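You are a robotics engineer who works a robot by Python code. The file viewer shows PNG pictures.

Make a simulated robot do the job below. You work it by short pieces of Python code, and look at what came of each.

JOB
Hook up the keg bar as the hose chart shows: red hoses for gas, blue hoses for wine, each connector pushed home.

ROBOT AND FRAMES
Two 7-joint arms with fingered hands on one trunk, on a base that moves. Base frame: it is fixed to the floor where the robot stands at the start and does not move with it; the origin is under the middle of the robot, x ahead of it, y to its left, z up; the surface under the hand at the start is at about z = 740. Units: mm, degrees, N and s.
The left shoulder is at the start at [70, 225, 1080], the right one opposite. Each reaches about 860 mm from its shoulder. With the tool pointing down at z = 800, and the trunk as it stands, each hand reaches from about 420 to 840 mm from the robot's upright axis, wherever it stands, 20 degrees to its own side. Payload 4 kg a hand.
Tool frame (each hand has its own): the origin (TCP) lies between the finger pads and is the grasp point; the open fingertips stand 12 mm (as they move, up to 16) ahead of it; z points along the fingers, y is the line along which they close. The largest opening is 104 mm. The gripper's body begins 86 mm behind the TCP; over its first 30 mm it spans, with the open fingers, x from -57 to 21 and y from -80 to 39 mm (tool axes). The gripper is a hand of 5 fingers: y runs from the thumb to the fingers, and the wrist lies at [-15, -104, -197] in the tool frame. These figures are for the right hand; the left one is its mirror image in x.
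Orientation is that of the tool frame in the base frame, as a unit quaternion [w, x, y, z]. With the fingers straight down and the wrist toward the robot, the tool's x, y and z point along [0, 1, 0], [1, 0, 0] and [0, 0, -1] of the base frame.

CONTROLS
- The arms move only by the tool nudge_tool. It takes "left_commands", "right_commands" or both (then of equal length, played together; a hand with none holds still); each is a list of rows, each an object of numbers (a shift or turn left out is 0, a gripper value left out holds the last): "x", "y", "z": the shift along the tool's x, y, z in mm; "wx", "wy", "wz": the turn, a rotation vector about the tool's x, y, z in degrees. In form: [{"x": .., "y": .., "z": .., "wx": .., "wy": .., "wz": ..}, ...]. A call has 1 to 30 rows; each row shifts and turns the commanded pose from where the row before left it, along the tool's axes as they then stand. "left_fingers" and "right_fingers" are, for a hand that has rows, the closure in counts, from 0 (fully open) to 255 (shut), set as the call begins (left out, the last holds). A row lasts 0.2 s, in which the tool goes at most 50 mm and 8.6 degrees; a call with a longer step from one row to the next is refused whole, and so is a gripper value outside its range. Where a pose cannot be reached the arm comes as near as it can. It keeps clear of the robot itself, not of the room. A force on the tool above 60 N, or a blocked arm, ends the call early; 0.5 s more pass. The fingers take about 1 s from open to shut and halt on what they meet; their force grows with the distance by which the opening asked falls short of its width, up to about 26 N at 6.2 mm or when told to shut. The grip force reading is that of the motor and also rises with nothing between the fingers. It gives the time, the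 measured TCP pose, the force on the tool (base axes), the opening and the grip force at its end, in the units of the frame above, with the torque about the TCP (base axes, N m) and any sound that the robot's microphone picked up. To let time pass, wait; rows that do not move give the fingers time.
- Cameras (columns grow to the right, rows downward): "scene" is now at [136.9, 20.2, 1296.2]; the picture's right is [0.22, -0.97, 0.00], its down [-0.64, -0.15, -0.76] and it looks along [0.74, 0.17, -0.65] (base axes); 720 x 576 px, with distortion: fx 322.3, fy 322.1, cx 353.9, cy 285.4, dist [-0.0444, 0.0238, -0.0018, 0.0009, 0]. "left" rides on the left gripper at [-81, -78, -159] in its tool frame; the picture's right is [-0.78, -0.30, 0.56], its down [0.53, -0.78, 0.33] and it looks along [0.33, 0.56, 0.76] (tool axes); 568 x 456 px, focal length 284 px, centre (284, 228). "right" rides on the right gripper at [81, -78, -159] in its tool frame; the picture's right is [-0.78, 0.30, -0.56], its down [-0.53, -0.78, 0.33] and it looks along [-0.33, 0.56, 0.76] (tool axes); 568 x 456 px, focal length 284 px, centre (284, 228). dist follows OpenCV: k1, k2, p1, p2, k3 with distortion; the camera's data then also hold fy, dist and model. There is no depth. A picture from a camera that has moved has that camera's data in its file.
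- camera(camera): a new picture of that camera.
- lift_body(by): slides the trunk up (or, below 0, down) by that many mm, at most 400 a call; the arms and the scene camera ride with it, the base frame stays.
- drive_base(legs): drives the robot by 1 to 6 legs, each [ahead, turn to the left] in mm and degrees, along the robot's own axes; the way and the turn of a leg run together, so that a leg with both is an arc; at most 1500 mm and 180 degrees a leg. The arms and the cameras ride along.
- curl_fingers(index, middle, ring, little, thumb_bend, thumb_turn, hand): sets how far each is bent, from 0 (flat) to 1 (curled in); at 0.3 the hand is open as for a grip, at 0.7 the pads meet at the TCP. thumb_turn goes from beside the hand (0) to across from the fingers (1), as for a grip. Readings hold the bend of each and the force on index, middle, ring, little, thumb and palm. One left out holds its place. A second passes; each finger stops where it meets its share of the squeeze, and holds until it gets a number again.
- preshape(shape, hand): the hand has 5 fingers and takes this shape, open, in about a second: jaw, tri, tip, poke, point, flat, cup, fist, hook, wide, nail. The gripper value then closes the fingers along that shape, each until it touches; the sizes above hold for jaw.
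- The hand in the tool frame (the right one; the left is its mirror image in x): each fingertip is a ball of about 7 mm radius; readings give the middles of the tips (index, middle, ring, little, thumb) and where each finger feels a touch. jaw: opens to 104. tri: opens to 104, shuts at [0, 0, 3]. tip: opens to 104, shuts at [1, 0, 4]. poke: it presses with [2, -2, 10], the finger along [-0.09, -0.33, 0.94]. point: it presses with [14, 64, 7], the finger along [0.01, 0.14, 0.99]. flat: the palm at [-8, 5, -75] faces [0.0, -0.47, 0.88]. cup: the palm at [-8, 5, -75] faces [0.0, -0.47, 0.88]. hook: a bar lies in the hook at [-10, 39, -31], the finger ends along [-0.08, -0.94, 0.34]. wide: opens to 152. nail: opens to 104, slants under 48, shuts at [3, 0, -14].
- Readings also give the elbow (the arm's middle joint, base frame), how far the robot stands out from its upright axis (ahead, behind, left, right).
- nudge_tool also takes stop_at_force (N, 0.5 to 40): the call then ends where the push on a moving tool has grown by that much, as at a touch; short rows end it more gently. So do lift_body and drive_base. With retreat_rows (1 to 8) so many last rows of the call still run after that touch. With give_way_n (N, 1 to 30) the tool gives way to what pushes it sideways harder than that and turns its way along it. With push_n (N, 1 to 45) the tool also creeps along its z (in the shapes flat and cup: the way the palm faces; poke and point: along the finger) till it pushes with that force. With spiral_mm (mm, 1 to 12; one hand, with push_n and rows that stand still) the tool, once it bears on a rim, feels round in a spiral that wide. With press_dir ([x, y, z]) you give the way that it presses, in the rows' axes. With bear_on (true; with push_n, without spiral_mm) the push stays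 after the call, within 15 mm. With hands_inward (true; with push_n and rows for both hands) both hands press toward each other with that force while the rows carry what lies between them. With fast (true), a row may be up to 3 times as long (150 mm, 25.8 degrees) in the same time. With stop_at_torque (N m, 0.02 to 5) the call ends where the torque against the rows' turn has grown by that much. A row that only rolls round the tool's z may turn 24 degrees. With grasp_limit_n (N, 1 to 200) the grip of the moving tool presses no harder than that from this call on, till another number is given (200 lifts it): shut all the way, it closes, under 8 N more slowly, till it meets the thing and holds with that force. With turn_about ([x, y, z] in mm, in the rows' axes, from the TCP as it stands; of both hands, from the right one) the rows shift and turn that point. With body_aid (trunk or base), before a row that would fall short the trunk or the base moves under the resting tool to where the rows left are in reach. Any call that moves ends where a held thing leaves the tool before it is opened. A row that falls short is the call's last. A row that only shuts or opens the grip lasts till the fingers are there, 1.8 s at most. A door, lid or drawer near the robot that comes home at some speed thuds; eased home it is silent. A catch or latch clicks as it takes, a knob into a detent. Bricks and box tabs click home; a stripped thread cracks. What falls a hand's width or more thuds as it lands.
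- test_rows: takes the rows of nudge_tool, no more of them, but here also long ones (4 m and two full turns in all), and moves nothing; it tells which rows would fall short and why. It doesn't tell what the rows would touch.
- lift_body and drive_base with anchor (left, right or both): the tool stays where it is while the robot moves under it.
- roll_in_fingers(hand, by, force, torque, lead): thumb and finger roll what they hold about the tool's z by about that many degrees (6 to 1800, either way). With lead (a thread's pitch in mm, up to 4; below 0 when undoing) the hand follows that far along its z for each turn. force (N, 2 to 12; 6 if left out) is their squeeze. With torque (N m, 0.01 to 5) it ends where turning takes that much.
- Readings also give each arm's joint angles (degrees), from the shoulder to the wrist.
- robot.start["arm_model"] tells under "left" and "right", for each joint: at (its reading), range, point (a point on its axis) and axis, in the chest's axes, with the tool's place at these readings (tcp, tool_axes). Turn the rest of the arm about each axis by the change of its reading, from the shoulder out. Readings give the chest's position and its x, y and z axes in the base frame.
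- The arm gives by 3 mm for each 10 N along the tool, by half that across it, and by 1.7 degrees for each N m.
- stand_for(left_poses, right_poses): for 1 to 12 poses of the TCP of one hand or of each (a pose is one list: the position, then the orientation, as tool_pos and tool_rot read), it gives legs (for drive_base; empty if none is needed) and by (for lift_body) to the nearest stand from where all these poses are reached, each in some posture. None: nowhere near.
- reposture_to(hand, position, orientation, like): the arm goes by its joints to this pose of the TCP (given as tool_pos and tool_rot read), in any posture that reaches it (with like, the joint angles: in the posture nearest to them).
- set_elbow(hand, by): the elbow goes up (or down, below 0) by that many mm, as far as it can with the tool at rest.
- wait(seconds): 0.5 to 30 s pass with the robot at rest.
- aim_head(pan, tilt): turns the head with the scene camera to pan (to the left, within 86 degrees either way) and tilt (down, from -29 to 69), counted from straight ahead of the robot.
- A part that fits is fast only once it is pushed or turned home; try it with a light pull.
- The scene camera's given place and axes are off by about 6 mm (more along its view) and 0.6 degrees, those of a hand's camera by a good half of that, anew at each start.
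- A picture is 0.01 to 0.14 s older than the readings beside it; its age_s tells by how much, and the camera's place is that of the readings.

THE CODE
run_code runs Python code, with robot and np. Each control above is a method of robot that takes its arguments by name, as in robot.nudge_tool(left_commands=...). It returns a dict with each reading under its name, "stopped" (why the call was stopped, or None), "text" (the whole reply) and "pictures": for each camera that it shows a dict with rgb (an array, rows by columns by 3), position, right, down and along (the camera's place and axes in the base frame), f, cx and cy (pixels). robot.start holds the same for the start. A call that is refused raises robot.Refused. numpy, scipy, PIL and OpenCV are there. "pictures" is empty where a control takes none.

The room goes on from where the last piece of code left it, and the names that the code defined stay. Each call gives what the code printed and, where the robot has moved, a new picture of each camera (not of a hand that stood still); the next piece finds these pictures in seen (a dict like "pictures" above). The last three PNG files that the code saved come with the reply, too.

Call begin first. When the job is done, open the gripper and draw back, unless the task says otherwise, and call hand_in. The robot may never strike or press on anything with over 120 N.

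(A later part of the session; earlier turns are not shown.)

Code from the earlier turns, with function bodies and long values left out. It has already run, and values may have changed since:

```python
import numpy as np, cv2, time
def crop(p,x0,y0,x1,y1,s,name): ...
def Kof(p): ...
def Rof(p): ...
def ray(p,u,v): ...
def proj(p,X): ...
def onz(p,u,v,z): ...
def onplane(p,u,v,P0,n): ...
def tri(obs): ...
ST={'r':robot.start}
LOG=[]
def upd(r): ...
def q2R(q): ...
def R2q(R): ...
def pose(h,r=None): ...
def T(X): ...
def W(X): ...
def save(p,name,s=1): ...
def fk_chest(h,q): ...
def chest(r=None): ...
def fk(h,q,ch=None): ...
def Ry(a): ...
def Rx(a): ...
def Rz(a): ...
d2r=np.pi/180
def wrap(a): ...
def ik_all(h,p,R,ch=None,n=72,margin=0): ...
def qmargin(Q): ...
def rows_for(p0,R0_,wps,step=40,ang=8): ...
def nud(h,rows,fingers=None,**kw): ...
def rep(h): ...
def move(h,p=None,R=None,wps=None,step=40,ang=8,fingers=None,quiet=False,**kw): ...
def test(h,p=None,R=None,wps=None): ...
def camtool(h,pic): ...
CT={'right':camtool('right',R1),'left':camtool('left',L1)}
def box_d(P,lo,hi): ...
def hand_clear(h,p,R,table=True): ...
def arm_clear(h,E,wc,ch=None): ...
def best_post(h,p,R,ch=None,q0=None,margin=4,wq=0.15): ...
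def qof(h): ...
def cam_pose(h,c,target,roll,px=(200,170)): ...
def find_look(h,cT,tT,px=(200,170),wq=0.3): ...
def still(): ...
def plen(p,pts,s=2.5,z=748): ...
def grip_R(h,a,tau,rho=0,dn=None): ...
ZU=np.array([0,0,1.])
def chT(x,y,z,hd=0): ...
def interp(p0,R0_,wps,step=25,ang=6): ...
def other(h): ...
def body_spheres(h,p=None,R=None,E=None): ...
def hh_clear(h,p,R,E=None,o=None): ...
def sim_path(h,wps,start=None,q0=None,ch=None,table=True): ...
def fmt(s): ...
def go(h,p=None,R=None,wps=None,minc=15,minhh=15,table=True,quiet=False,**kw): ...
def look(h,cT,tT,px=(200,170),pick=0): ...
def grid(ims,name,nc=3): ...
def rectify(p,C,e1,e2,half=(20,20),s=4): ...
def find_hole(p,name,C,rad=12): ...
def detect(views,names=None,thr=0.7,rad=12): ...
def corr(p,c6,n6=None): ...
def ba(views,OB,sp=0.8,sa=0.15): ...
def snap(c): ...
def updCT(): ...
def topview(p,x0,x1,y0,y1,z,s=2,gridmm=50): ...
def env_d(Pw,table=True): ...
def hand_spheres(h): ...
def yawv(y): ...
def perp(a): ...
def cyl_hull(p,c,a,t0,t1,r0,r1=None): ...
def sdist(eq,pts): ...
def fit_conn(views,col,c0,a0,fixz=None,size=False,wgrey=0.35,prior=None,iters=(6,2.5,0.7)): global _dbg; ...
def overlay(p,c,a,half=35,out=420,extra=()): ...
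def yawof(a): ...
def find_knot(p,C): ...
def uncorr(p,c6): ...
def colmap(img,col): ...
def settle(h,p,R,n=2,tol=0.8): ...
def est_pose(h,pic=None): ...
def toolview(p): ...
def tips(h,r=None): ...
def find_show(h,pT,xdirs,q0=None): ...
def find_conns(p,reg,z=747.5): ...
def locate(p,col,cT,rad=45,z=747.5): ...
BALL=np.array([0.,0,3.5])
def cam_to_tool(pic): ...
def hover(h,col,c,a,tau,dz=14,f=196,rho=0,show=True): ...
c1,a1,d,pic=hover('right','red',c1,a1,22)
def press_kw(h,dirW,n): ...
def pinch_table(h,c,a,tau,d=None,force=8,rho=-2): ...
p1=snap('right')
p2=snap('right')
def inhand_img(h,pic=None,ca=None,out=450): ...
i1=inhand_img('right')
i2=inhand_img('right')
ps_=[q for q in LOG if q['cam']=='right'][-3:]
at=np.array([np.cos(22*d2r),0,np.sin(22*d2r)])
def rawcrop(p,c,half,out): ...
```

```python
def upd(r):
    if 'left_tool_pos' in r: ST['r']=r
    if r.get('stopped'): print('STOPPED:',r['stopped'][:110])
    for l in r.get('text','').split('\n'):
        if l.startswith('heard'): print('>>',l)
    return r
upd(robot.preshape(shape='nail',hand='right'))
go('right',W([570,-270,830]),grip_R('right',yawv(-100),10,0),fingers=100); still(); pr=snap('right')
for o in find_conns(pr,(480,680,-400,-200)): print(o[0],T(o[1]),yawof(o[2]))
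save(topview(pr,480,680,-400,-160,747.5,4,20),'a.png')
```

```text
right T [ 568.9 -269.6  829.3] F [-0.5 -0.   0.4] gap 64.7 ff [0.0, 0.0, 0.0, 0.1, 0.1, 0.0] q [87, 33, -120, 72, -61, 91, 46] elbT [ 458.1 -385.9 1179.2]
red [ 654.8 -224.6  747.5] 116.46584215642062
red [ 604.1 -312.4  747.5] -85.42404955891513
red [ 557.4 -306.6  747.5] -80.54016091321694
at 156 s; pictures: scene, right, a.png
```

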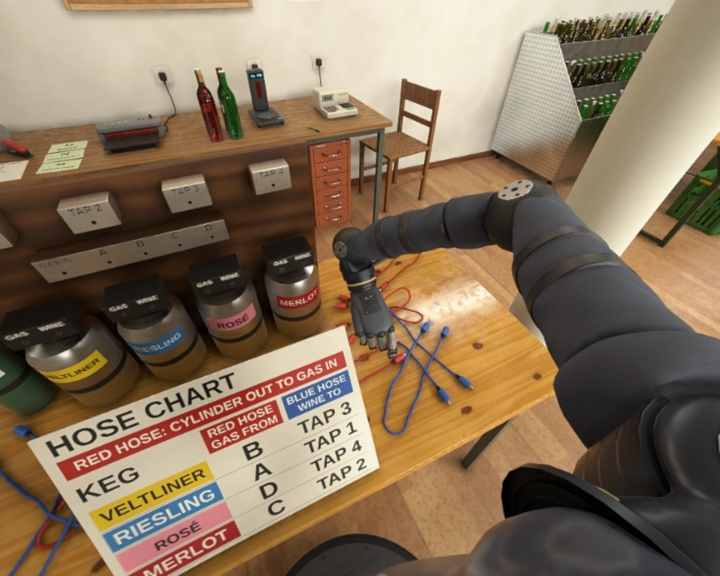

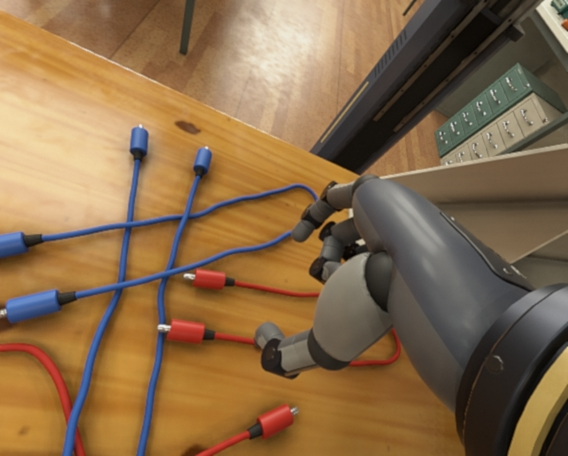

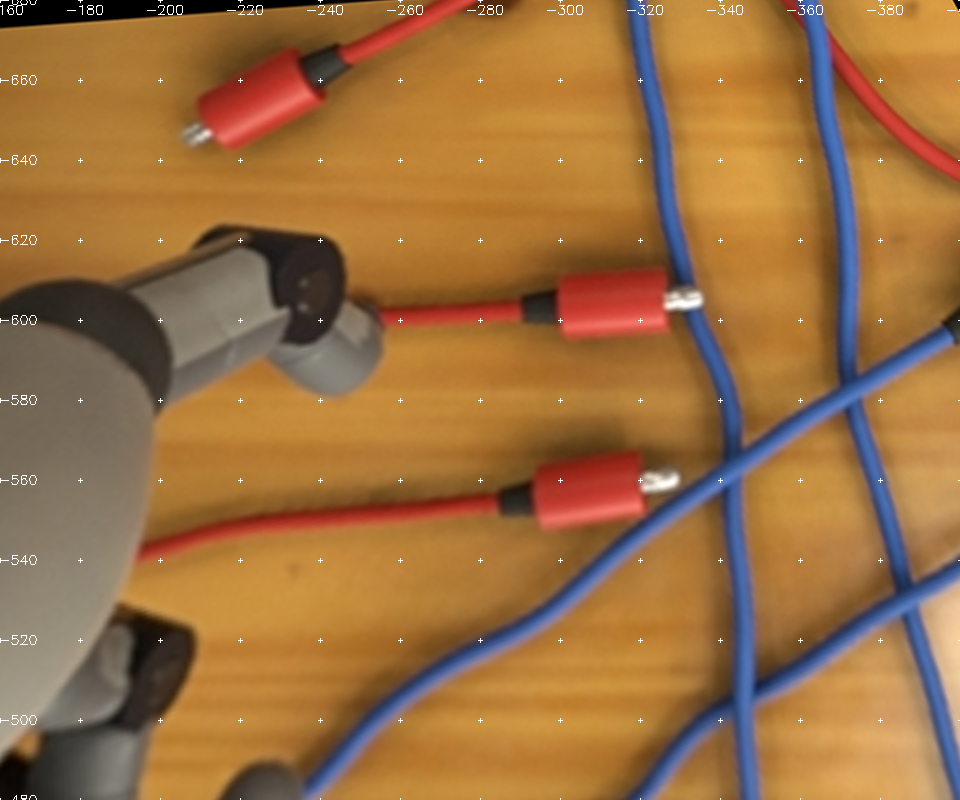

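```python
BALL=np.array([2.8,0,-14.3])
c1,a1=locate(pr,'red',np.array([604,-313]),20)
R=grip_R('right',a1,20,-2); print(hand_clear('right',c1-R@BALL,R,False))
go('right',c1-R@BALL+[0,0,45],R,fingers=196,table=False)
c1,a1,d,pic=hover('right','red',c1,a1,20,rho=-2)
r=pinch_table('right',c1,a1,20,d,force=5); p1=snap('right')
r=move('right',pose('right')[0]+[0,0,20],step=6); print(tips('right')[[0,4]]); p2=snap('right')
r=upd(robot.wait(seconds=8)); rep('right');print(tips('right')[[0,4]]); p3=snap('right')
grid([rawcrop(toolview(q),BALL,35,400) for q in(pic,p1,p2,p3)],'a.png',4)
```

```text
located [ 604.2 -313.4  747.5] yaw -85.7 err 0.14
(np.float64(3.7213796079006585), 'kegs', 2)
Traceback (most recent call last):
  File "code38", line 5, in <module>
    go('right',c1-R@BALL+[0,0,45],R,fingers=196,table=False)
    ~~^^^^^^^^^^^^^^^^^^^^^^^^^^^^^^^^^^^^^^^^^^^^^^^^^^^^^^
  File "code14", line 39, in go
    raise RuntimeError('path refused: '+fmt(s)+' | '+t[:400])
RuntimeError: path refused: hand 7 kegs#2 arm 7 self 149 hh 711 jump 6 m 18 fail None q [81, 21, -129, 52, -69, 95, 30] | every row is in reach
right fingertips at the last pose, as now bent (base frame): [[612.0, -215.0, 781.0], [649.0, -182.0, 818.0], [647.0, -164.0, 820.0], [645.0, -151.0, 823.0], [688.0, -196.0, 778.0]]
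at 156 s; pictures: scene
```

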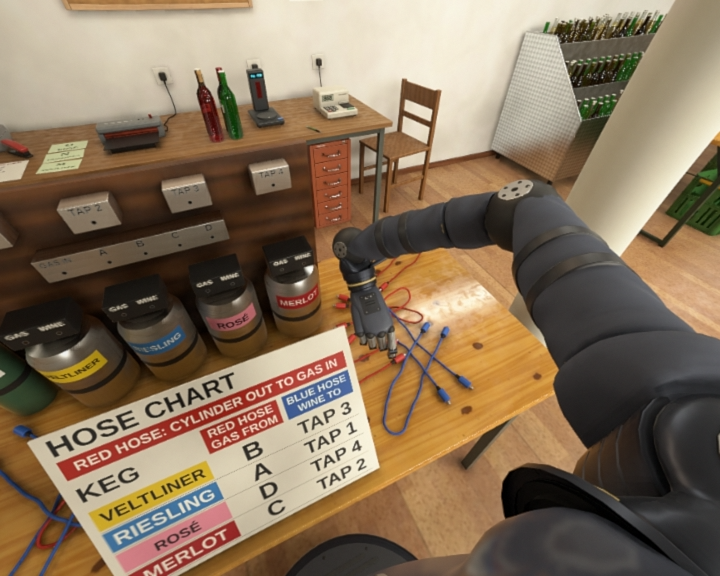

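```python
a1=yawv(-57);c1=W([576,-458,747.5])
R=grip_R('right',a1,20,-2)
go('right',c1-R@BALL+[0,0,70]-a1*25,R,fingers=150); still(); pr=snap('right')
c1,a1=locate(pr,'blue',np.array([576,-458]),20)
R=grip_R('right',a1,20,-2); move('right',c1-R@BALL+[0,0,40],R,fingers=196,quiet=True)
c1,a1,d,pic=hover('right','blue',c1,a1,20,rho=-2)
save(overlay(pic,c1,a1,45,500),'a.png'); print(tips('right'))
```

```text
right T [ 563.5 -439.8  801.3] F [-1.4  0.   0.8] gap 42.3 ff [0.1, 0.1, 0.1, 0.0, 0.0, 0.1] q [86, 45, -126, 83, -100, 92, 16] elbT [ 412.5 -445.5 1175.3]
located [ 576.1 -455.2  747.5] yaw -54.5 err 0.09
conn [ 574.2 -455.2  747.5] yaw -53.2 err 0.08 offset along -1.3 side -3.0 z -15.7 gap 24.9
[[  1.9  19.6 -14.2]
 [ -9.   -4.4 -47.1]
 [-24.1  -6.9 -55.4]
 [-36.3  -8.2 -61.8]
 [  3.  -20.5 -16.1]]
at 160 s; pictures: scene, right, a.png
```

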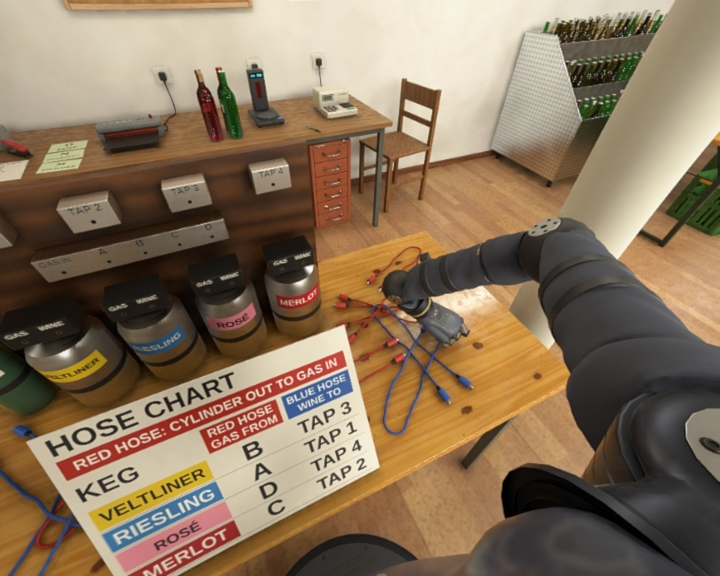

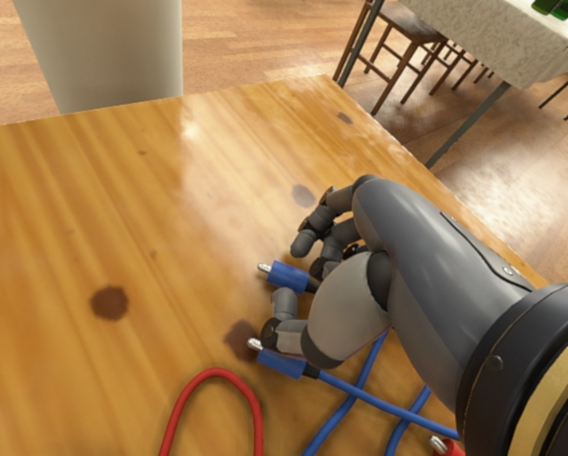

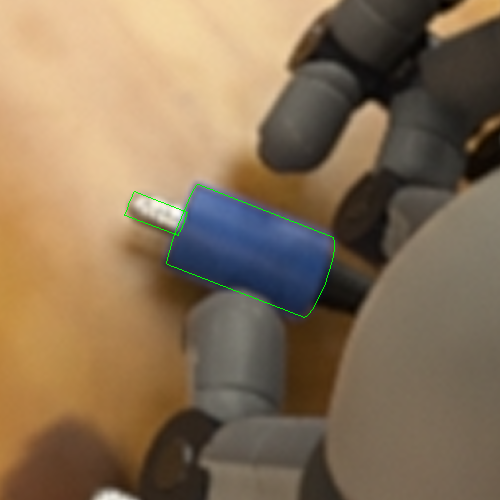

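```python
def pinch_table(h,c,a,tau,d=None,force=5,rho=-2,push=3):
    R=grip_R(h,a,tau,rho); p0,R0_=pose(h)
    tgt=c-R@BL(h) if d is None else p0+R0_@BL(h)+d-R@BL(h)
    move(h,tgt+[0,0,9],R,quiet=True,step=10)
    r=move(h,tgt+[0,0,-3],R,step=2.5,stop_at_force=2,quiet=True); p,R=pose(h);print('touch ball z %.1f'%(p+R@BL(h))[2],T(r[h+'_force']))
    r=nud(h,[{}]*2,**press_kw(h,[0,0,-1],push))
    r=nud(h,[{}]*8,fingers=255,grasp_limit_n=force,**press_kw(h,[0,0,-1],push)); rep(h); print(tips(h)[[0,4]].tolist())
    return r
def BL(h): return BALL*[1 if h=='right' else -1,1,1]
r=pinch_table('right',c1,a1,20,d,force=5); p1=snap('right')
r=move('right',pose('right')[0]+[0,0,20],step=6); print(tips('right')[[0,4]].tolist()); p2=snap('right')
r=upd(robot.wait(seconds=8)); rep('right');print(tips('right')[[0,4]].tolist()); p3=snap('right')
r=upd(robot.wait(seconds=15)); rep('right');print(tips('right')[[0,4]].tolist()); p4=snap('right')
grid([rawcrop(toolview(q),BALL,30,400) for q in(p1,p2,p3,p4)],'a.png',4)
```

```text
STOPPED: stopped in row 4 (right hand): the force on the tool changed by as much as was asked; the commanded pose now l
touch ball z 750.0 [ 0.3  1.  -0.3]
right T [ 572.7 -456.6  733.7] F [1.  1.3 3.6] gap 10.6 ff [5.6, 0.0, 0.0, 0.0, 8.3, 0.0] q [74, 41, -123, 71, -107, 85, 11] elbT [ 416.2 -430.2 1127.4]
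[[3.3, 12.9, -13.2], [2.5, -13.5, -14.9]]
right T [ 574.5 -456.8  753.1] F [-0.2  0.  -0.5] gap 11.5 ff [3.2, 0.1, 0.0, 0.1, 3.1, 0.0] q [76, 43, -123, 74, -107, 87, 11] elbT [ 415.4 -435.3 1140.5]
[[3.3, 12.9, -13.2], [3.1, -15.2, -14.5]]
right T [ 574.6 -456.8  752.9] F [-0.3 -1.  -0.3] gap 11.8 ff [3.2, 0.1, 0.1, 0.0, 3.3, 0.0] q [76, 43, -123, 74, -107, 87, 11] elbT [ 415.4 -435.3 1140.5]
[[3.3, 12.9, -13.2], [2.3, -14.8, -15.0]]
right T [ 574.6 -456.8  752.9] F [ 0.7 -0.6 -0.5] gap 10.9 ff [3.6, 0.1, 0.1, 0.1, 3.5, 0.0] q [76, 43, -123, 74, -107, 87, 11] elbT [ 415.4 -435.3 1140.5]
[[3.3, 12.9, -13.2], [3.9, -15.7, -14.9]]
at 191 s; pictures: scene, right, a.png
```

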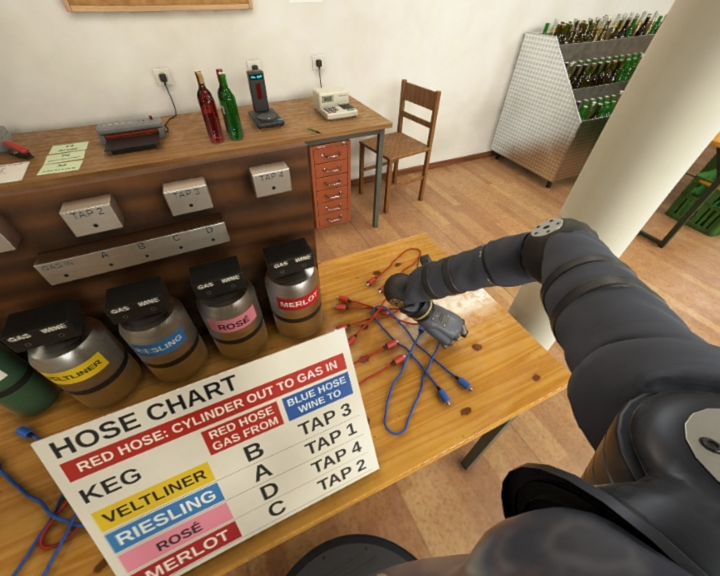

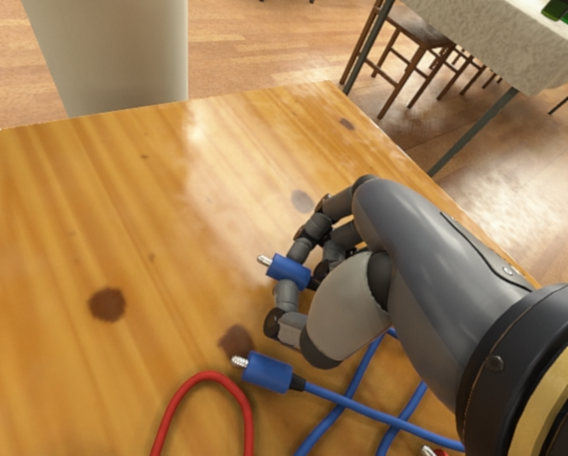

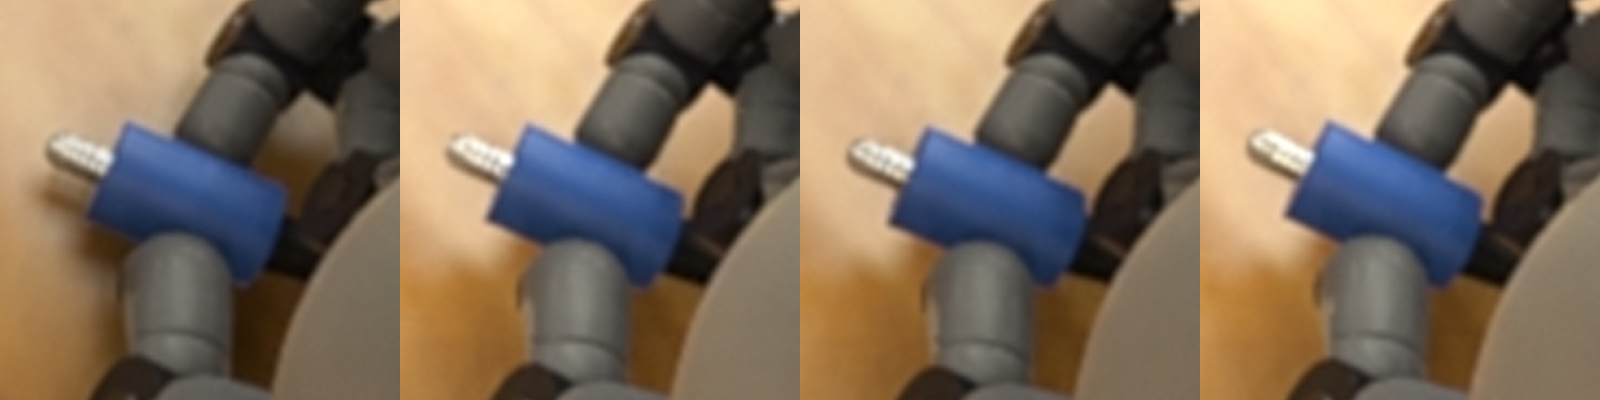

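```python
at=np.array([np.cos(20*d2r),0,np.sin(20*d2r)])
def fit_tool(pic,col,c0=None,a0=None):
    h=pic['cam'];tp=tips(h,pic['st'])[[0,4]];mid=tp.mean(0);ax=(tp[0]-tp[1])/np.linalg.norm(tp[0]-tp[1])
    a0=at*[1 if h=='right' else -1,1,1] if a0 is None else a0
    pri=lambda c,a:[(c-mid)@ax*4,(a@ax)*60]
    return fit_conn([toolview(pic)],col,mid if c0 is None else c0,a0,prior=pri,iters=(2.5,0.7))
def desc(c,a): return 'c %s tau %.1f psi %.1f'%(c,np.degrees(np.arctan2(a[2],abs(a[0]))),np.degrees(np.arcsin(a[1])))
for q in(p1,p2,p3,p4): print(desc(*fit_tool(q,'blue')[:2]))
ims=[]
for F,wt in[(10,3),(10,10),(16,3),(16,10)]:
    r=nud('right',[{}]*3,fingers=255,grasp_limit_n=F); r=upd(robot.wait(seconds=wt)); q=snap('right')
    print(F,wt,r['right_finger_gap'],r['right_finger forces'],tips('right')[[0,4]].tolist()); ims.append(rawcrop(toolview(q),BALL,30,400))
    if r['right_finger_gap']<5: break
    print(desc(*fit_tool(q,'blue')[:2]))
grid(ims,'a.png',4)
```

```text
c [  4.1  -0.3 -13.5] tau 21.5 psi -2.3
c [  4.   -1.1 -14. ] tau 21.3 psi -0.6
c [  3.5  -0.9 -13.8] tau 21.6 psi -2.5
c [  4.5  -1.3 -14.5] tau 20.8 psi 0.7
10 3 10.3 [5.1, 0.1, 0.0, 0.1, 5.1, 0.0] [[3.3, 12.9, -13.2], [3.0, -13.7, -14.8]]
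c [  4.1  -0.3 -13.6] tau 20.9 psi -0.9
10 10 9.6 [4.7, 0.1, 0.1, 0.0, 4.6, 0.0] [[3.3, 12.9, -13.2], [3.0, -13.7, -14.8]]
c [  3.7  -0.3 -13.7] tau 22.2 psi -1.3
16 3 10.4 [7.1, 0.0, 0.1, 0.0, 7.0, 0.0] [[2.4, 11.6, -14.5], [3.0, -13.7, -14.8]]
c [  4.1  -1.  -14.6] tau 23.6 psi 0.9
16 10 10.4 [7.6, 0.0, 0.0, 0.0, 7.6, 0.0] [[3.2, 11.6, -13.7], [1.6, -13.3, -15.3]]
c [  4.4  -0.8 -15. ] tau 21.2 psi -3.6
at 221 s; pictures: scene, a.png
```

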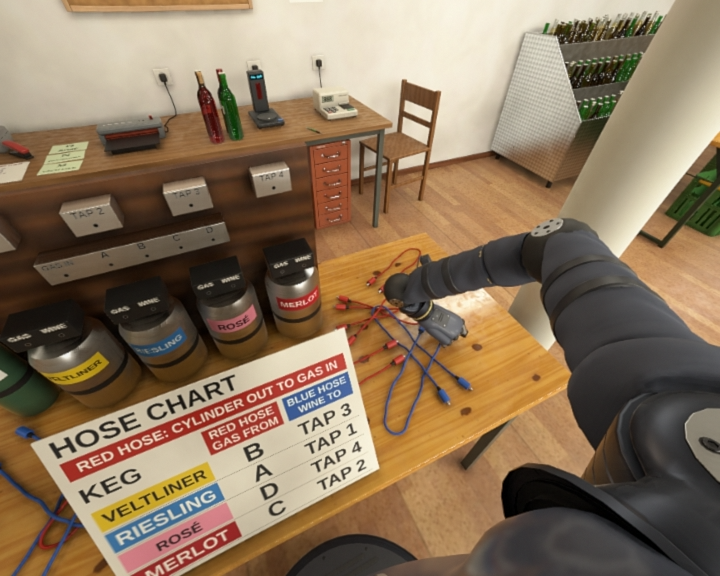

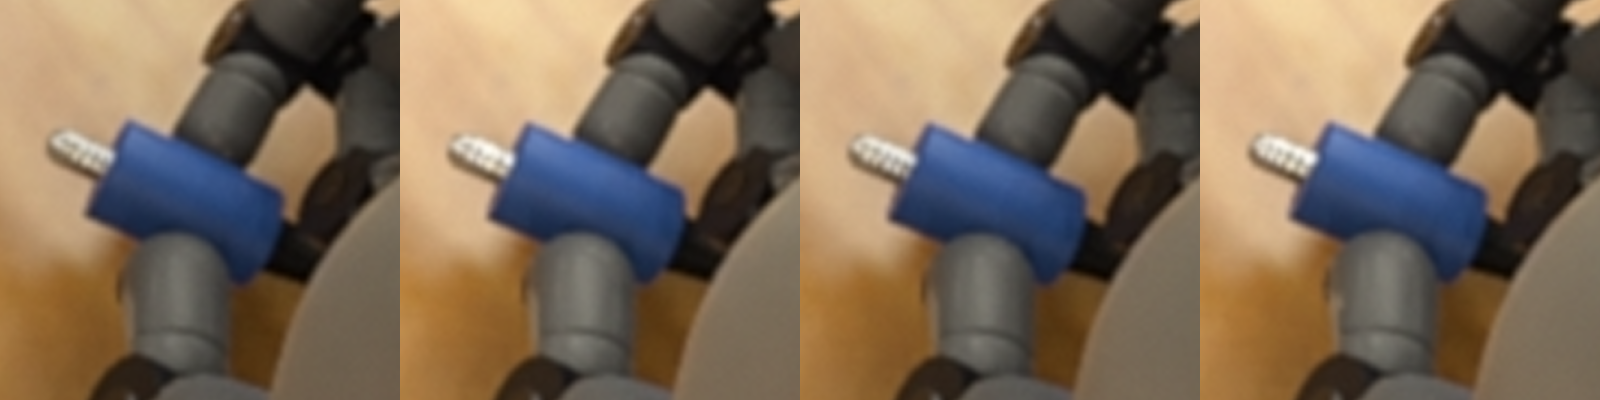

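```python
ims=[]
for F,wt in[(26,3),(26,10),(200,3),(200,10)]:
    r=nud('right',[{}]*3,fingers=255,grasp_limit_n=F); r=upd(robot.wait(seconds=wt)); q=snap('right')
    print(F,wt,r['right_finger_gap'],r['right_finger forces'],r['right_grip_force'],tips('right')[[0,4]].tolist()); ims.append(rawcrop(toolview(q),BALL,30,400))
    if r['right_finger_gap']<5: break
    print(desc(*fit_tool(q,'blue')[:2]))
grid(ims,'a.png',4)
```

```text
26 3 9.8 [11.2, 0.0, 0.0, 0.1, 11.2, 0.0] 11.8 [[4.0, 11.3, -14.5], [3.4, -13.4, -14.6]]
c [  4.3  -1.  -14.9] tau 22.9 psi -0.8
26 10 9.3 [11.8, 0.1, 0.0, 0.0, 11.8, 0.1] 11.7 [[2.8, 10.9, -14.3], [2.9, -14.0, -15.2]]
c [  5.2  -1.4 -16. ] tau 22.7 psi 0.3
200 3 9.0 [11.3, 0.1, 0.0, 0.0, 11.3, 0.0] 11.5 [[2.8, 10.9, -14.3], [1.0, -14.2, -14.9]]
c [  4.4  -1.7 -15.4] tau 23.9 psi -3.2
200 10 8.7 [10.8, 0.1, 0.0, 0.0, 10.8, 0.1] 11.9 [[4.3, 10.8, -12.8], [3.6, -13.4, -14.9]]
c [  5.5  -1.1 -15. ] tau 18.7 psi -2.3
at 250 s; pictures: scene, a.png
```

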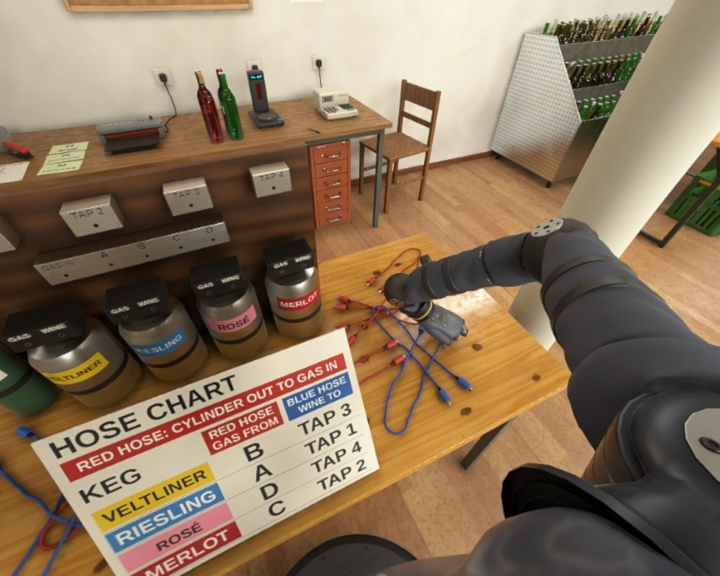

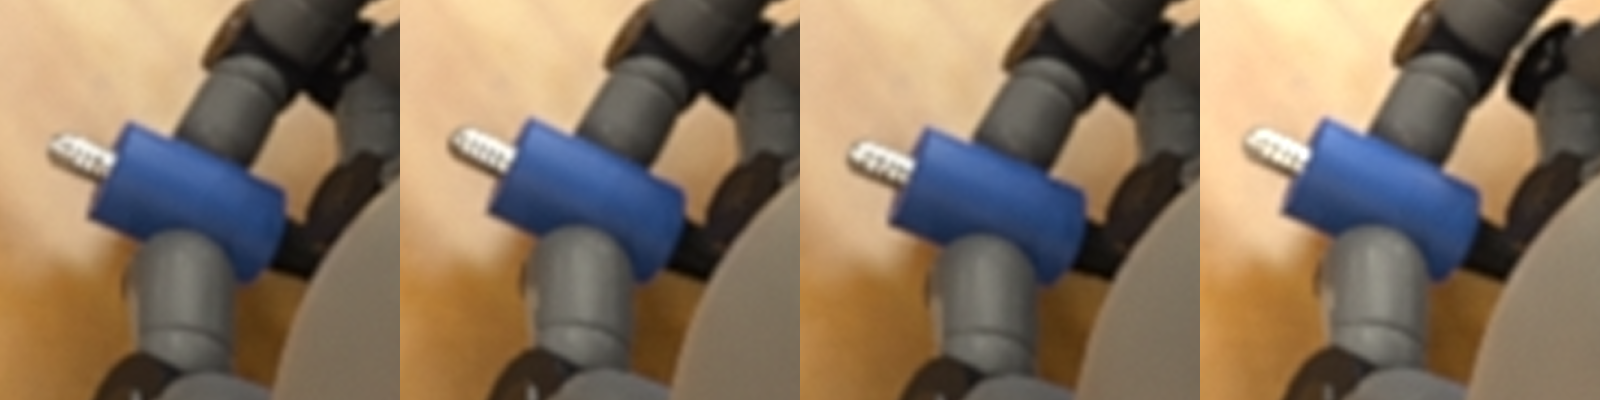

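```python
nud('right',[{}]*2,fingers=255,grasp_limit_n=14)
go('right',W([555,-430,860]),step=12,table=False); q1=snap('right')
go('right',W([540,-400,1000]),grip_R('right',yawv(-35),20,0),step=15); q2=snap('right')
for q in(q1,q2): print(desc(*fit_tool(q,'blue')[:2]))
grid([rawcrop(toolview(q),BALL,30,400) for q in(q1,q2)],'a.png',4)
ch=chT(100,0,1420)
for h,pT,a in[('right',[450,0,1720],ZU),('right',[550,-350,1500],ZU),('left',[450,0,1120],-ZU),('right',[450,0,1120],-ZU)]:
    s=''
    for az in range(-180,180,20):
        R=grip_R(h,a,20,0,dn=yawv(az)); b=best_post(h,W(pT),R,ch)
        if b: s+=' %d:%d/%d/%d/%d'%(az,b['m'],b['d'],b['ds'],hand_clear(h,W(pT),R)[0])
    print(h,pT,s)
```

```text
right T [ 555.7 -430.4  859.7] F [-0.3  0.5  0.4] gap 8.4 ff [6.9, 0.1, 0.0, 0.0, 7.1, 0.1] q [89, 51, -120, 94, -105, 101, 16] elbT [ 389.8 -467.5 1193.7]
right T [ 539.8 -401.2  999.2] F [-0.6 -0.5  0. ] gap 9.6 ff [7.7, 0.1, 0.0, 0.0, 7.6, 0.1] q [107, 60, -116, 117, -105, 114, 6] elbT [ 344.8 -503.4 1252.7]
c [  5.5  -1.3 -14.3] tau 10.5 psi -2.0
c [  4.3  -1.  -14.5] tau 19.6 psi -2.7
right [450, 0, 1720]  -180:26/361/137/453 -160:22/356/123/444 -140:7/358/80/444 40:11/420/-48/607 60:6/336/-31/599 80:6/300/40/585 100:13/269/109/530 120:24/258/118/500 140:26/262/120/501 160:27/282/124/474
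right [550, -350, 1500]  -100:8/168/67/233 -80:14/143/60/267 -60:20/139/47/312 -40:16/149/36/352 60:13/294/127/293 80:28/223/147/223 100:37/166/161/166 120:26/137/175/137 140:15/146/211/147
left [450, 0, 1120]  -140:11/100/122/100 -120:25/126/148/95 -100:27/139/142/66 -80:27/126/107/52 -60:24/144/53/85 -40:13/177/40/115 -20:6/219/33/122 0:6/233/1/126 20:12/220/-23/120 40:16/209/-26/114 60:15/255/-56/108 80:4/219/-62/104
right [450, 0, 1120]  -80:4/219/-62/104 -60:15/255/-56/108 -40:16/226/-26/114 -20:12/246/-23/120 0:6/247/1/126 20:6/219/33/122 40:13/180/40/115 60:24/150/53/91 80:27/137/107/58 100:27/145/142/66 120:25/124/148/95 140:11/101/122/100
at 257 s; pictures: scene, right, a.png
```

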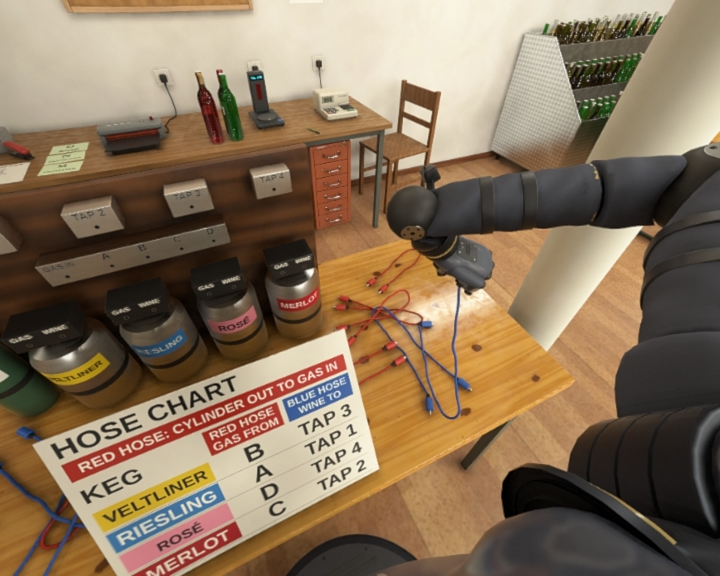

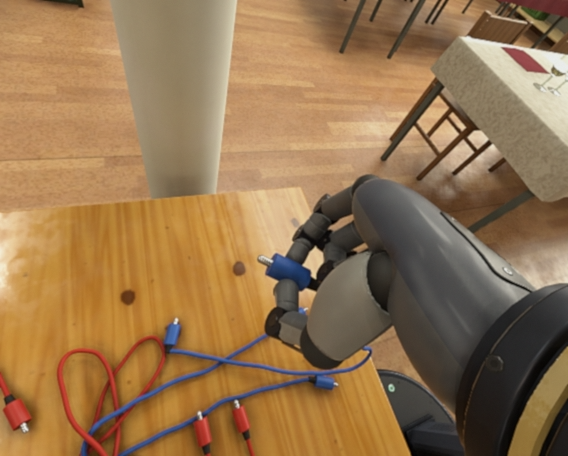

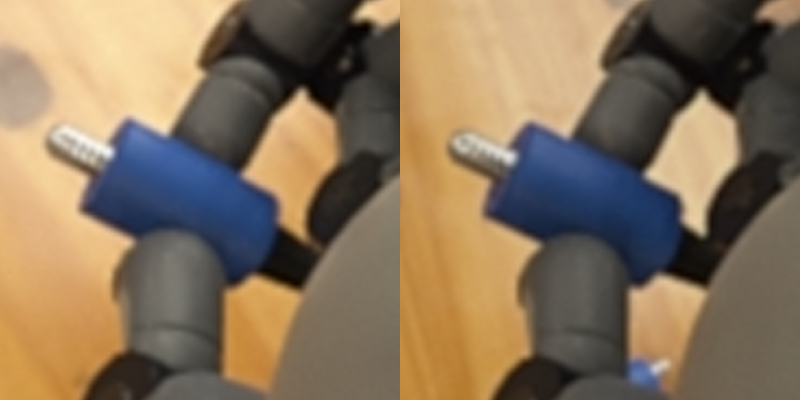

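```python
upd(robot.preshape(shape='nail',hand='left'))
go('right',W([590,-400,1020]),grip_R('right',yawv(40),20,0),step=15,ang=6)
r=upd(robot.lift_body(by=210)); rep('right'); print(T(r['chest position']))
a45=yawv(85)*np.cos(40*d2r)+ZU*np.sin(40*d2r)
go('right',wps=[(W([600,-410,1270]),grip_R('right',a45,20,0)),(W([600,-410,1340]),grip_R('right',ZU,20,0,dn=yawv(100)))],step=15,ang=6)
go('right',W([590,-400,1450]),step=10)
upd(robot.aim_head(pan=-30,tilt=35))
q1=snap('right');print(desc(*fit_tool(q1,'blue')[:2]));save(rawcrop(toolview(q1),BALL,30,400),'a.png')
```

```text
right T [ 590.1 -399.7 1020.8] F [ 0.1 -0.1  0.3] gap 9.1 ff [7.1, 0.1, 0.0, 0.0, 7.2, 0.1] q [113, 87, -116, 126, -130, 71, -76] elbT [ 207.6 -550.6 1215. ]
right T [ 589.3 -400.6 1228.9] F [-1.  -0.3  0.2] gap 9.1 ff [7.3, 0.0, 0.1, 0.0, 6.9, 0.0] q [119, 87, -122, 126, -129, 71, -77] elbT [ 205.6 -551.6 1425.6]
[ 100.1    0.2 1419. ]
right T [ 600.1 -409.1 1341.1] F [ 0.2  0.4 -0.4] gap 8.9 ff [7.3, 0.0, 0.0, 0.1, 7.4, 0.0] q [19, 41, 22, 70, -46, 87, -153] elbT [ 269.2 -445.4 1197. ]
right T [ 590.3 -400.1 1451. ] F [-0.9  0.4 -1. ] gap 8.9 ff [7.5, 0.1, 0.0, 0.1, 7.4, 0.0] q [23, 47, 22, 81, -45, 79, -139] elbT [ 275.9 -469.3 1222.2]
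c [  5.4  -1.7 -14.6] tau 10.8 psi -0.4
at 279 s; pictures: scene, right, left, a.png
```

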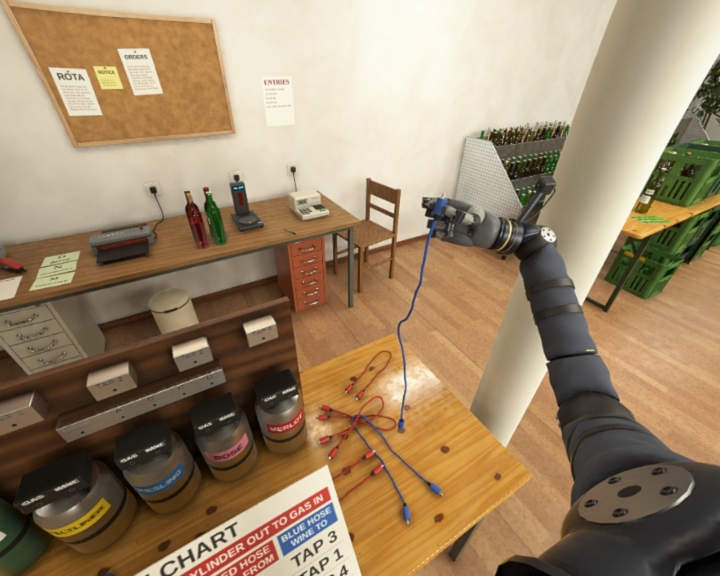

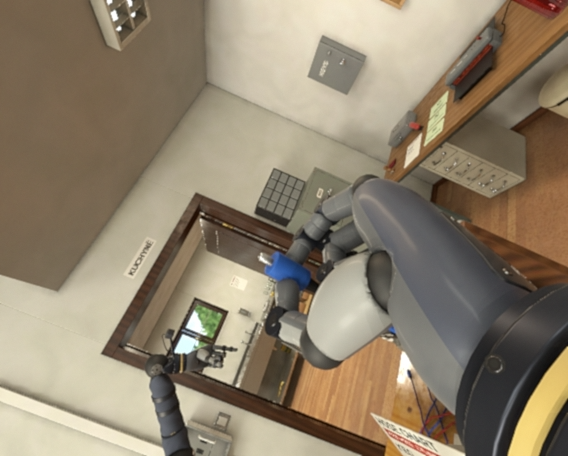

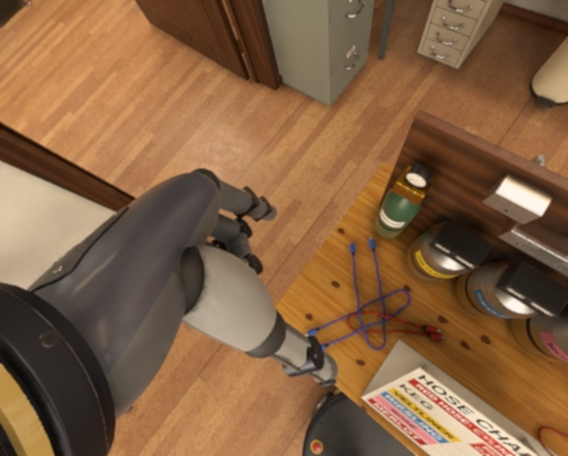

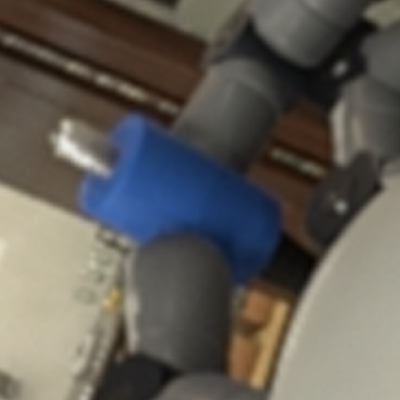

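```python
Rh=grip_R('right',ZU,20,0,dn=yawv(120))
go('right',wps=[(W([540,-330,1700]),grip_R('right',ZU,20,0,dn=yawv(110))),(W([470,-20,1730]),Rh)],step=12)
upd(robot.aim_head(pan=-5,tilt=-15)); still(); ps=snap('scene');q1=snap('right')
def in_tool(pic,h,ref=None):
    """any picture with its camera expressed in the tool frame of hand h"""
    if pic['cam']==h: return toolview(pic)
    p,R=est_pose(h,ref if ref is not None else pic)
    q=dict(pic);q['position']=R.T@(pic['position']-p);q['right'],q['down'],q['along']=(R.T@Rof(pic)).T;return q
def fit_multi(h,pics,col,c0=None,a0=None,shift=True):
    own=[p for p in pics if p['cam']==h][0]
    tp=tips(h,own['st'])[[0,4]];mid=tp.mean(0);ax=(tp[0]-tp[1])/np.linalg.norm(tp[0]-tp[1])
    a0=at*[1 if h=='right' else -1,1,1] if a0 is None else a0
    vs=[in_tool(p,h,own) for p in pics]
    c,a,e=fit_conn(vs,col,mid if c0 is None else c0,a0,prior=lambda c,a:[(c-mid)@ax*1,(a@ax)*10],iters=(3,1.5,0.7))
    return c,a,e,vs
c,a,e,vs=fit_multi('right',[q1,ps],'blue');print(desc(c,a),e,tips('right')[[0,4]].tolist())
grid([overlay(v,c,a,35,500,tips('right')[[0,4]]) for v in vs],'a.png')
upd(robot.aim_head(pan=0,tilt=55))
```

```text
right T [ 471.3  -19.  1732.6] F [ 0.2  0.9 -1.2] gap 9.0 ff [7.1, 0.0, 0.0, 0.0, 7.0, 0.0] q [85, 40, -34, 115, -72, 33, -73] elbT [ 431.2 -422.1 1412.5]
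c [  4.7  -1.8 -14.1] tau 7.5 psi -4.6 0.20434165102913082 [[2.7, 10.8, -12.5], [3.1, -14.5, -15.0]]
at 297 s; pictures: scene, right, a.png
```

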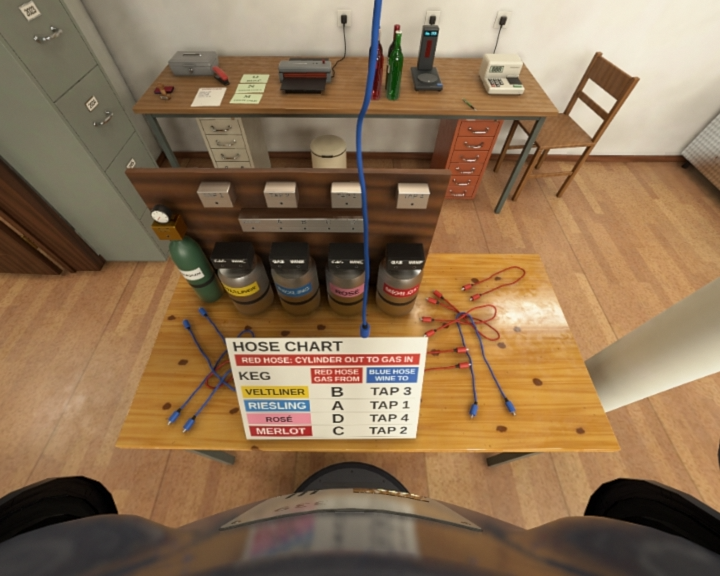

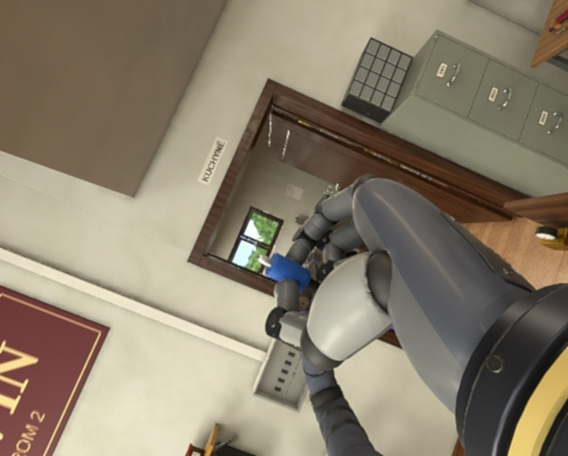

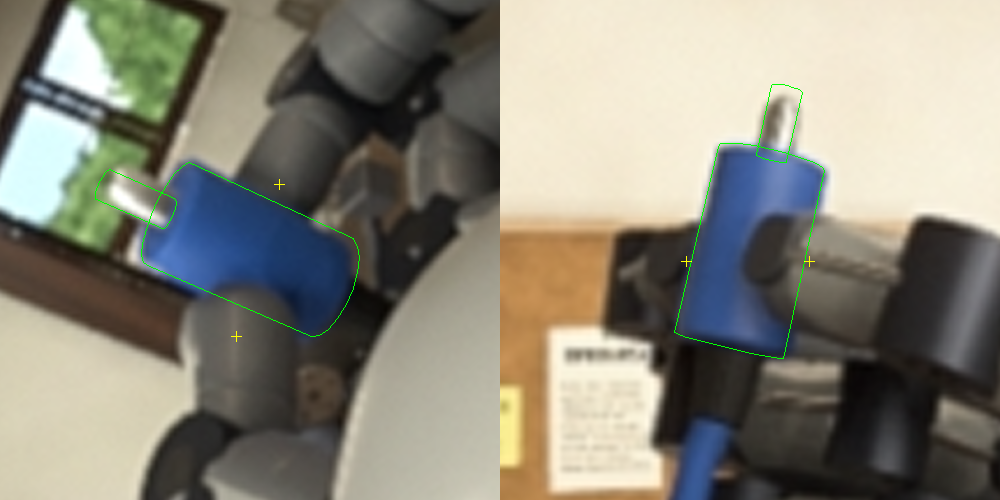

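```python
LP=9.
ps=snap('scene')
print(T(onz(ps,365,330,1130)))
Rl=grip_R('left',-ZU,30,0,dn=yawv(-95))
cg=W([470,-20,1130])
pl=cg-Rl@BL('left')
wps=[(W([480,330,1300]),grip_R('left',yawv(-60),20,20)),(pl+W([0,200,60]),Rl),(pl+W([0,90,10]),Rl)]
print(fmt(sim_path('left',wps)))
go('left',wps=wps,fingers=150)
upd(robot.wait(seconds=2));pl1=snap('left');ps=snap('scene')
```

```text
[ 468.5  -20.5 1130. ]
hand 110 chart#0 arm 181 self 177 hh 340 jump 183 m 0 fail None q [95, 37, -128, 97, -14, 67, -11]
left T [ 467.9   56.  1135.5] F [ 0.6 -0.3  0.7] gap 42.7 ff [0.0, 0.0, 0.0, 0.1, 0.1, 0.0] q [88, 39, -121, 96, 159, -68, 173] elbT [ 433.   423.8 1413.2]
at 305 s; pictures: scene, left
```

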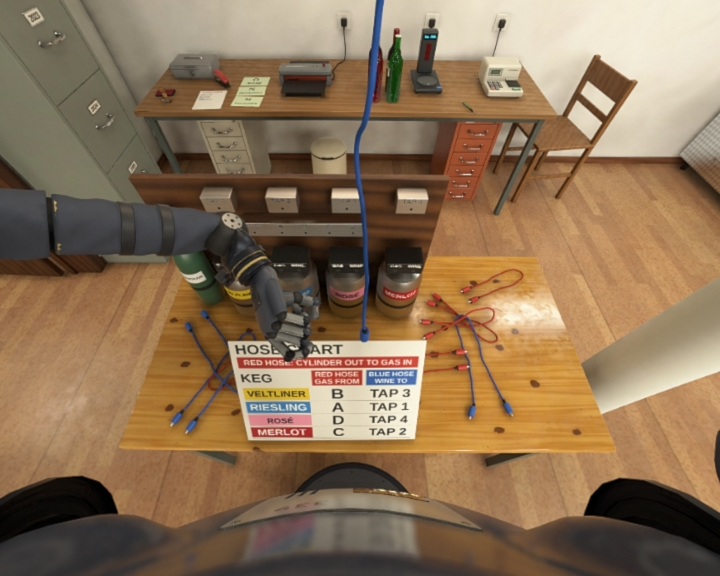

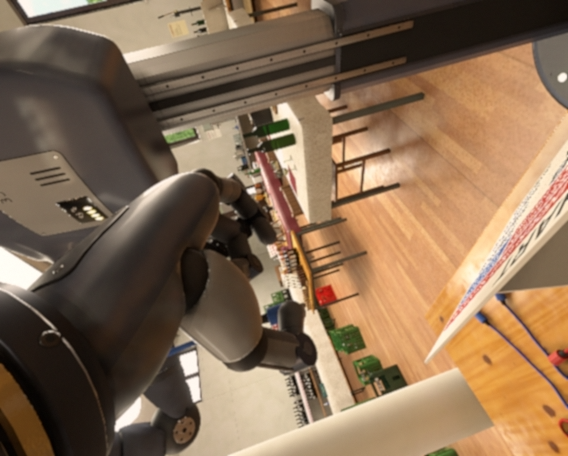

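```python
Rp=grip_R('left',yawv(-70),20,40)
go('left',wps=[(pl+W([0,250,80]),Rl),(W([500,400,1350]),Rp)])
Q,E,wc=ik_all('left',*pose('left')); m=(Q[:,5]>0); Qs=Q[m]; Es=E[m]
i=np.argmax(np.minimum(qmargin(Qs),25)-np.abs(Qs[:,:4]-qof('left')[:4]).max(1)*0.2); print(Qs[i],T(Es[i]),qof('left'))
for t in np.linspace(0,1,6):
    p,R,pts=fk('left',qof('left')*(1-t)+Qs[i]*t); print(T(p),hand_clear('left',p,R))
```

```text
left T [ 499.3  402.6 1348.2] F [ 0.3 -0.2  0.4] gap 42.7 ff [0.0, 0.0, 0.0, 0.0, 0.0, 0.0] q [116, 84, -97, 99, 110, -100, 52] elbT [ 219.8  550.6 1452.3]
[ 126.9   83.8 -108.7   99.1  -69.2   98.4 -128.8] [ 214.6  552.3 1459.3] [116.3  83.9 -97.   99.1 109.9 -99.7  51.7]
[ 499.3  402.  1349.2] (np.float64(326.5086772582981), 'cyl', 9)
[ 656.9  506.2 1390.3] (np.float64(276.5262108615408), 'board', 9)
[ 725.8  528.4 1555. ] (np.float64(368.85610101332867), 'board', 0)
[ 688.6  395.3 1637.2] (np.float64(394.51886229135476), 'board', 0)
[ 602.6  296.7 1505.7] (np.float64(354.8631205274871), 'taps', 6)
[ 499.3  402.6 1348.3] (np.float64(325.9090481132387), 'cyl', 9)
at 310 s; pictures: scene, left
```

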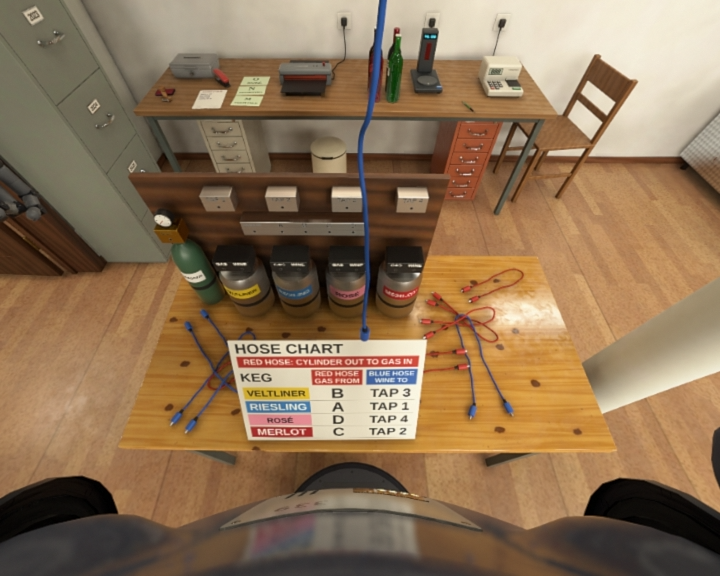

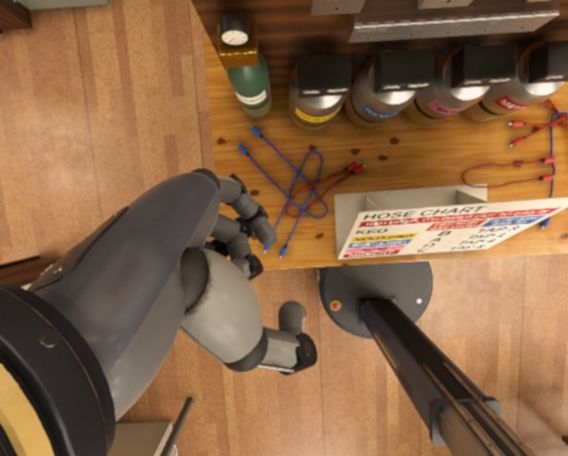

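```python
p,R=pose('left')
r=upd(robot.reposture_to(hand='left',position=p.tolist(),orientation=R2q(R),like=Qs[i].tolist())); rep('left')
vr=BL('left')-CT['left'][0];vr/=np.linalg.norm(vr)
Rl=grip_R('left',-ZU,30,0,dn=yawv(-95))
pl=cg-Rl@BL('left'); print(T(Rl@vr))
wps=[(pl+W([0,220,100]),Rl),(pl-Rl@vr*65,Rl)]
print(fmt(sim_path('left',wps)))
go('left',wps=wps,fingers=150)
upd(robot.wait(seconds=1));pl1=snap('left');ps=snap('scene')
```

```text
left T [ 500.5  404.  1347.8] F [ 0.1 -0.3 -1.3] gap 42.7 ff [0.0, 0.1, 0.0, 0.0, 0.0, 0.0] q [110, 84, -91, 99, -71, 100, -128] elbT [ 218.8  553.3 1451.1]
[-0.5 -0.9 -0. ]
hand 112 chart#10 arm 146 self 167 hh 410 jump 9 m 12 fail None q [86, 31, -120, 86, -17, 69, -8]
left T [ 501.2   18.4 1127.9] F [-0.4 -0.5 -0.3] gap 42.7 ff [0.0, 0.1, 0.0, 0.1, 0.1, 0.0] q [80, 33, -110, 87, -25, 72, -1] elbT [ 446.9  392.2 1373.9]
at 323 s; pictures: scene, left
```

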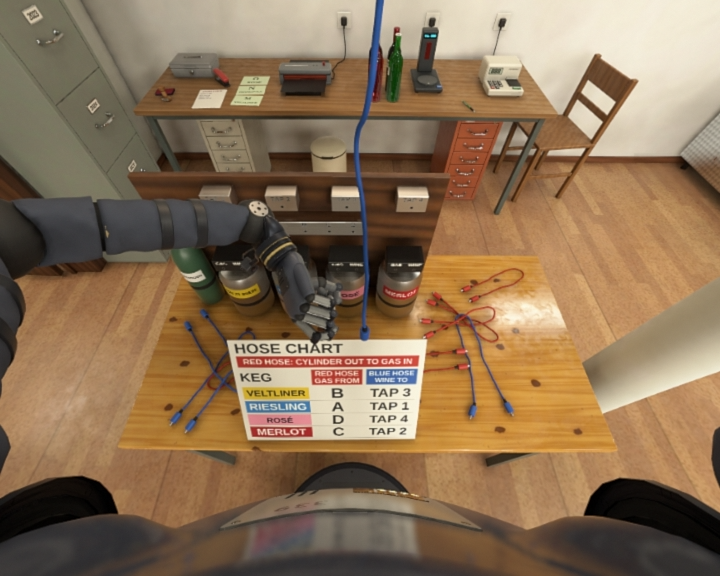

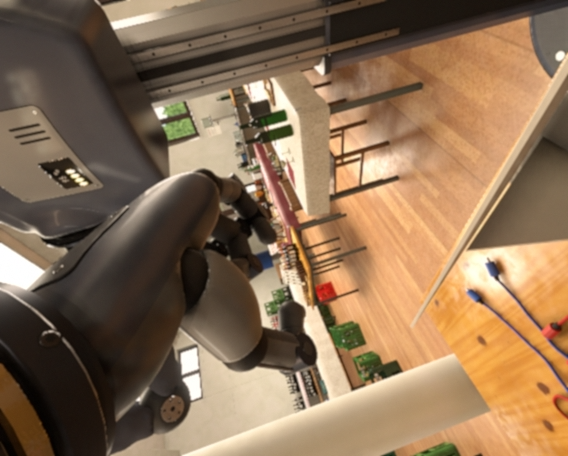

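```python
X,e=tri([(pl1,266,261),(ps,365,334)]);print(T(X),e)
cg=X+[0,0,6]
go('left',cg-Rl@BL('left')-Rl@vr*55+[0,0,8],Rl); upd(robot.wait(seconds=1))
ims=[]
for k in range(3):
    pl1=snap('left');ps=snap('scene')
    cg,ag,e=fit_conn([pl1,ps],'blue',cg,-ZU,prior=lambda c,a:(a+ZU)*5);print(T(cg),np.round(T(ag),2).tolist(),e)
    ims+=[overlay(v,cg,ag,35,330) for v in(pl1,ps)]; upd(robot.wait(seconds=0.6))
grid(ims,'a.png',6)
```

```text
[ 460.4  -20.2 1140.4] [0.8 0.8]
left T [ 489.    15.2 1151.3] F [0.  0.7 0.3] gap 42.7 ff [0.0, 0.1, 0.0, 0.0, 0.1, 0.0] q [83, 35, -109, 92, -25, 70, 2] elbT [ 447.1  404.4 1385.2]
[ 458.4  -19.4 1147.9] [0.03, -0.02, -1.0] 0.15191343685904443
[ 458.4  -19.3 1147.9] [0.02, -0.01, -1.0] 0.1500687488251589
[ 458.3  -19.3 1147.9] [0.02, -0.01, -1.0] 0.15500315434988704
at 328 s; pictures: scene, left, a.png
```

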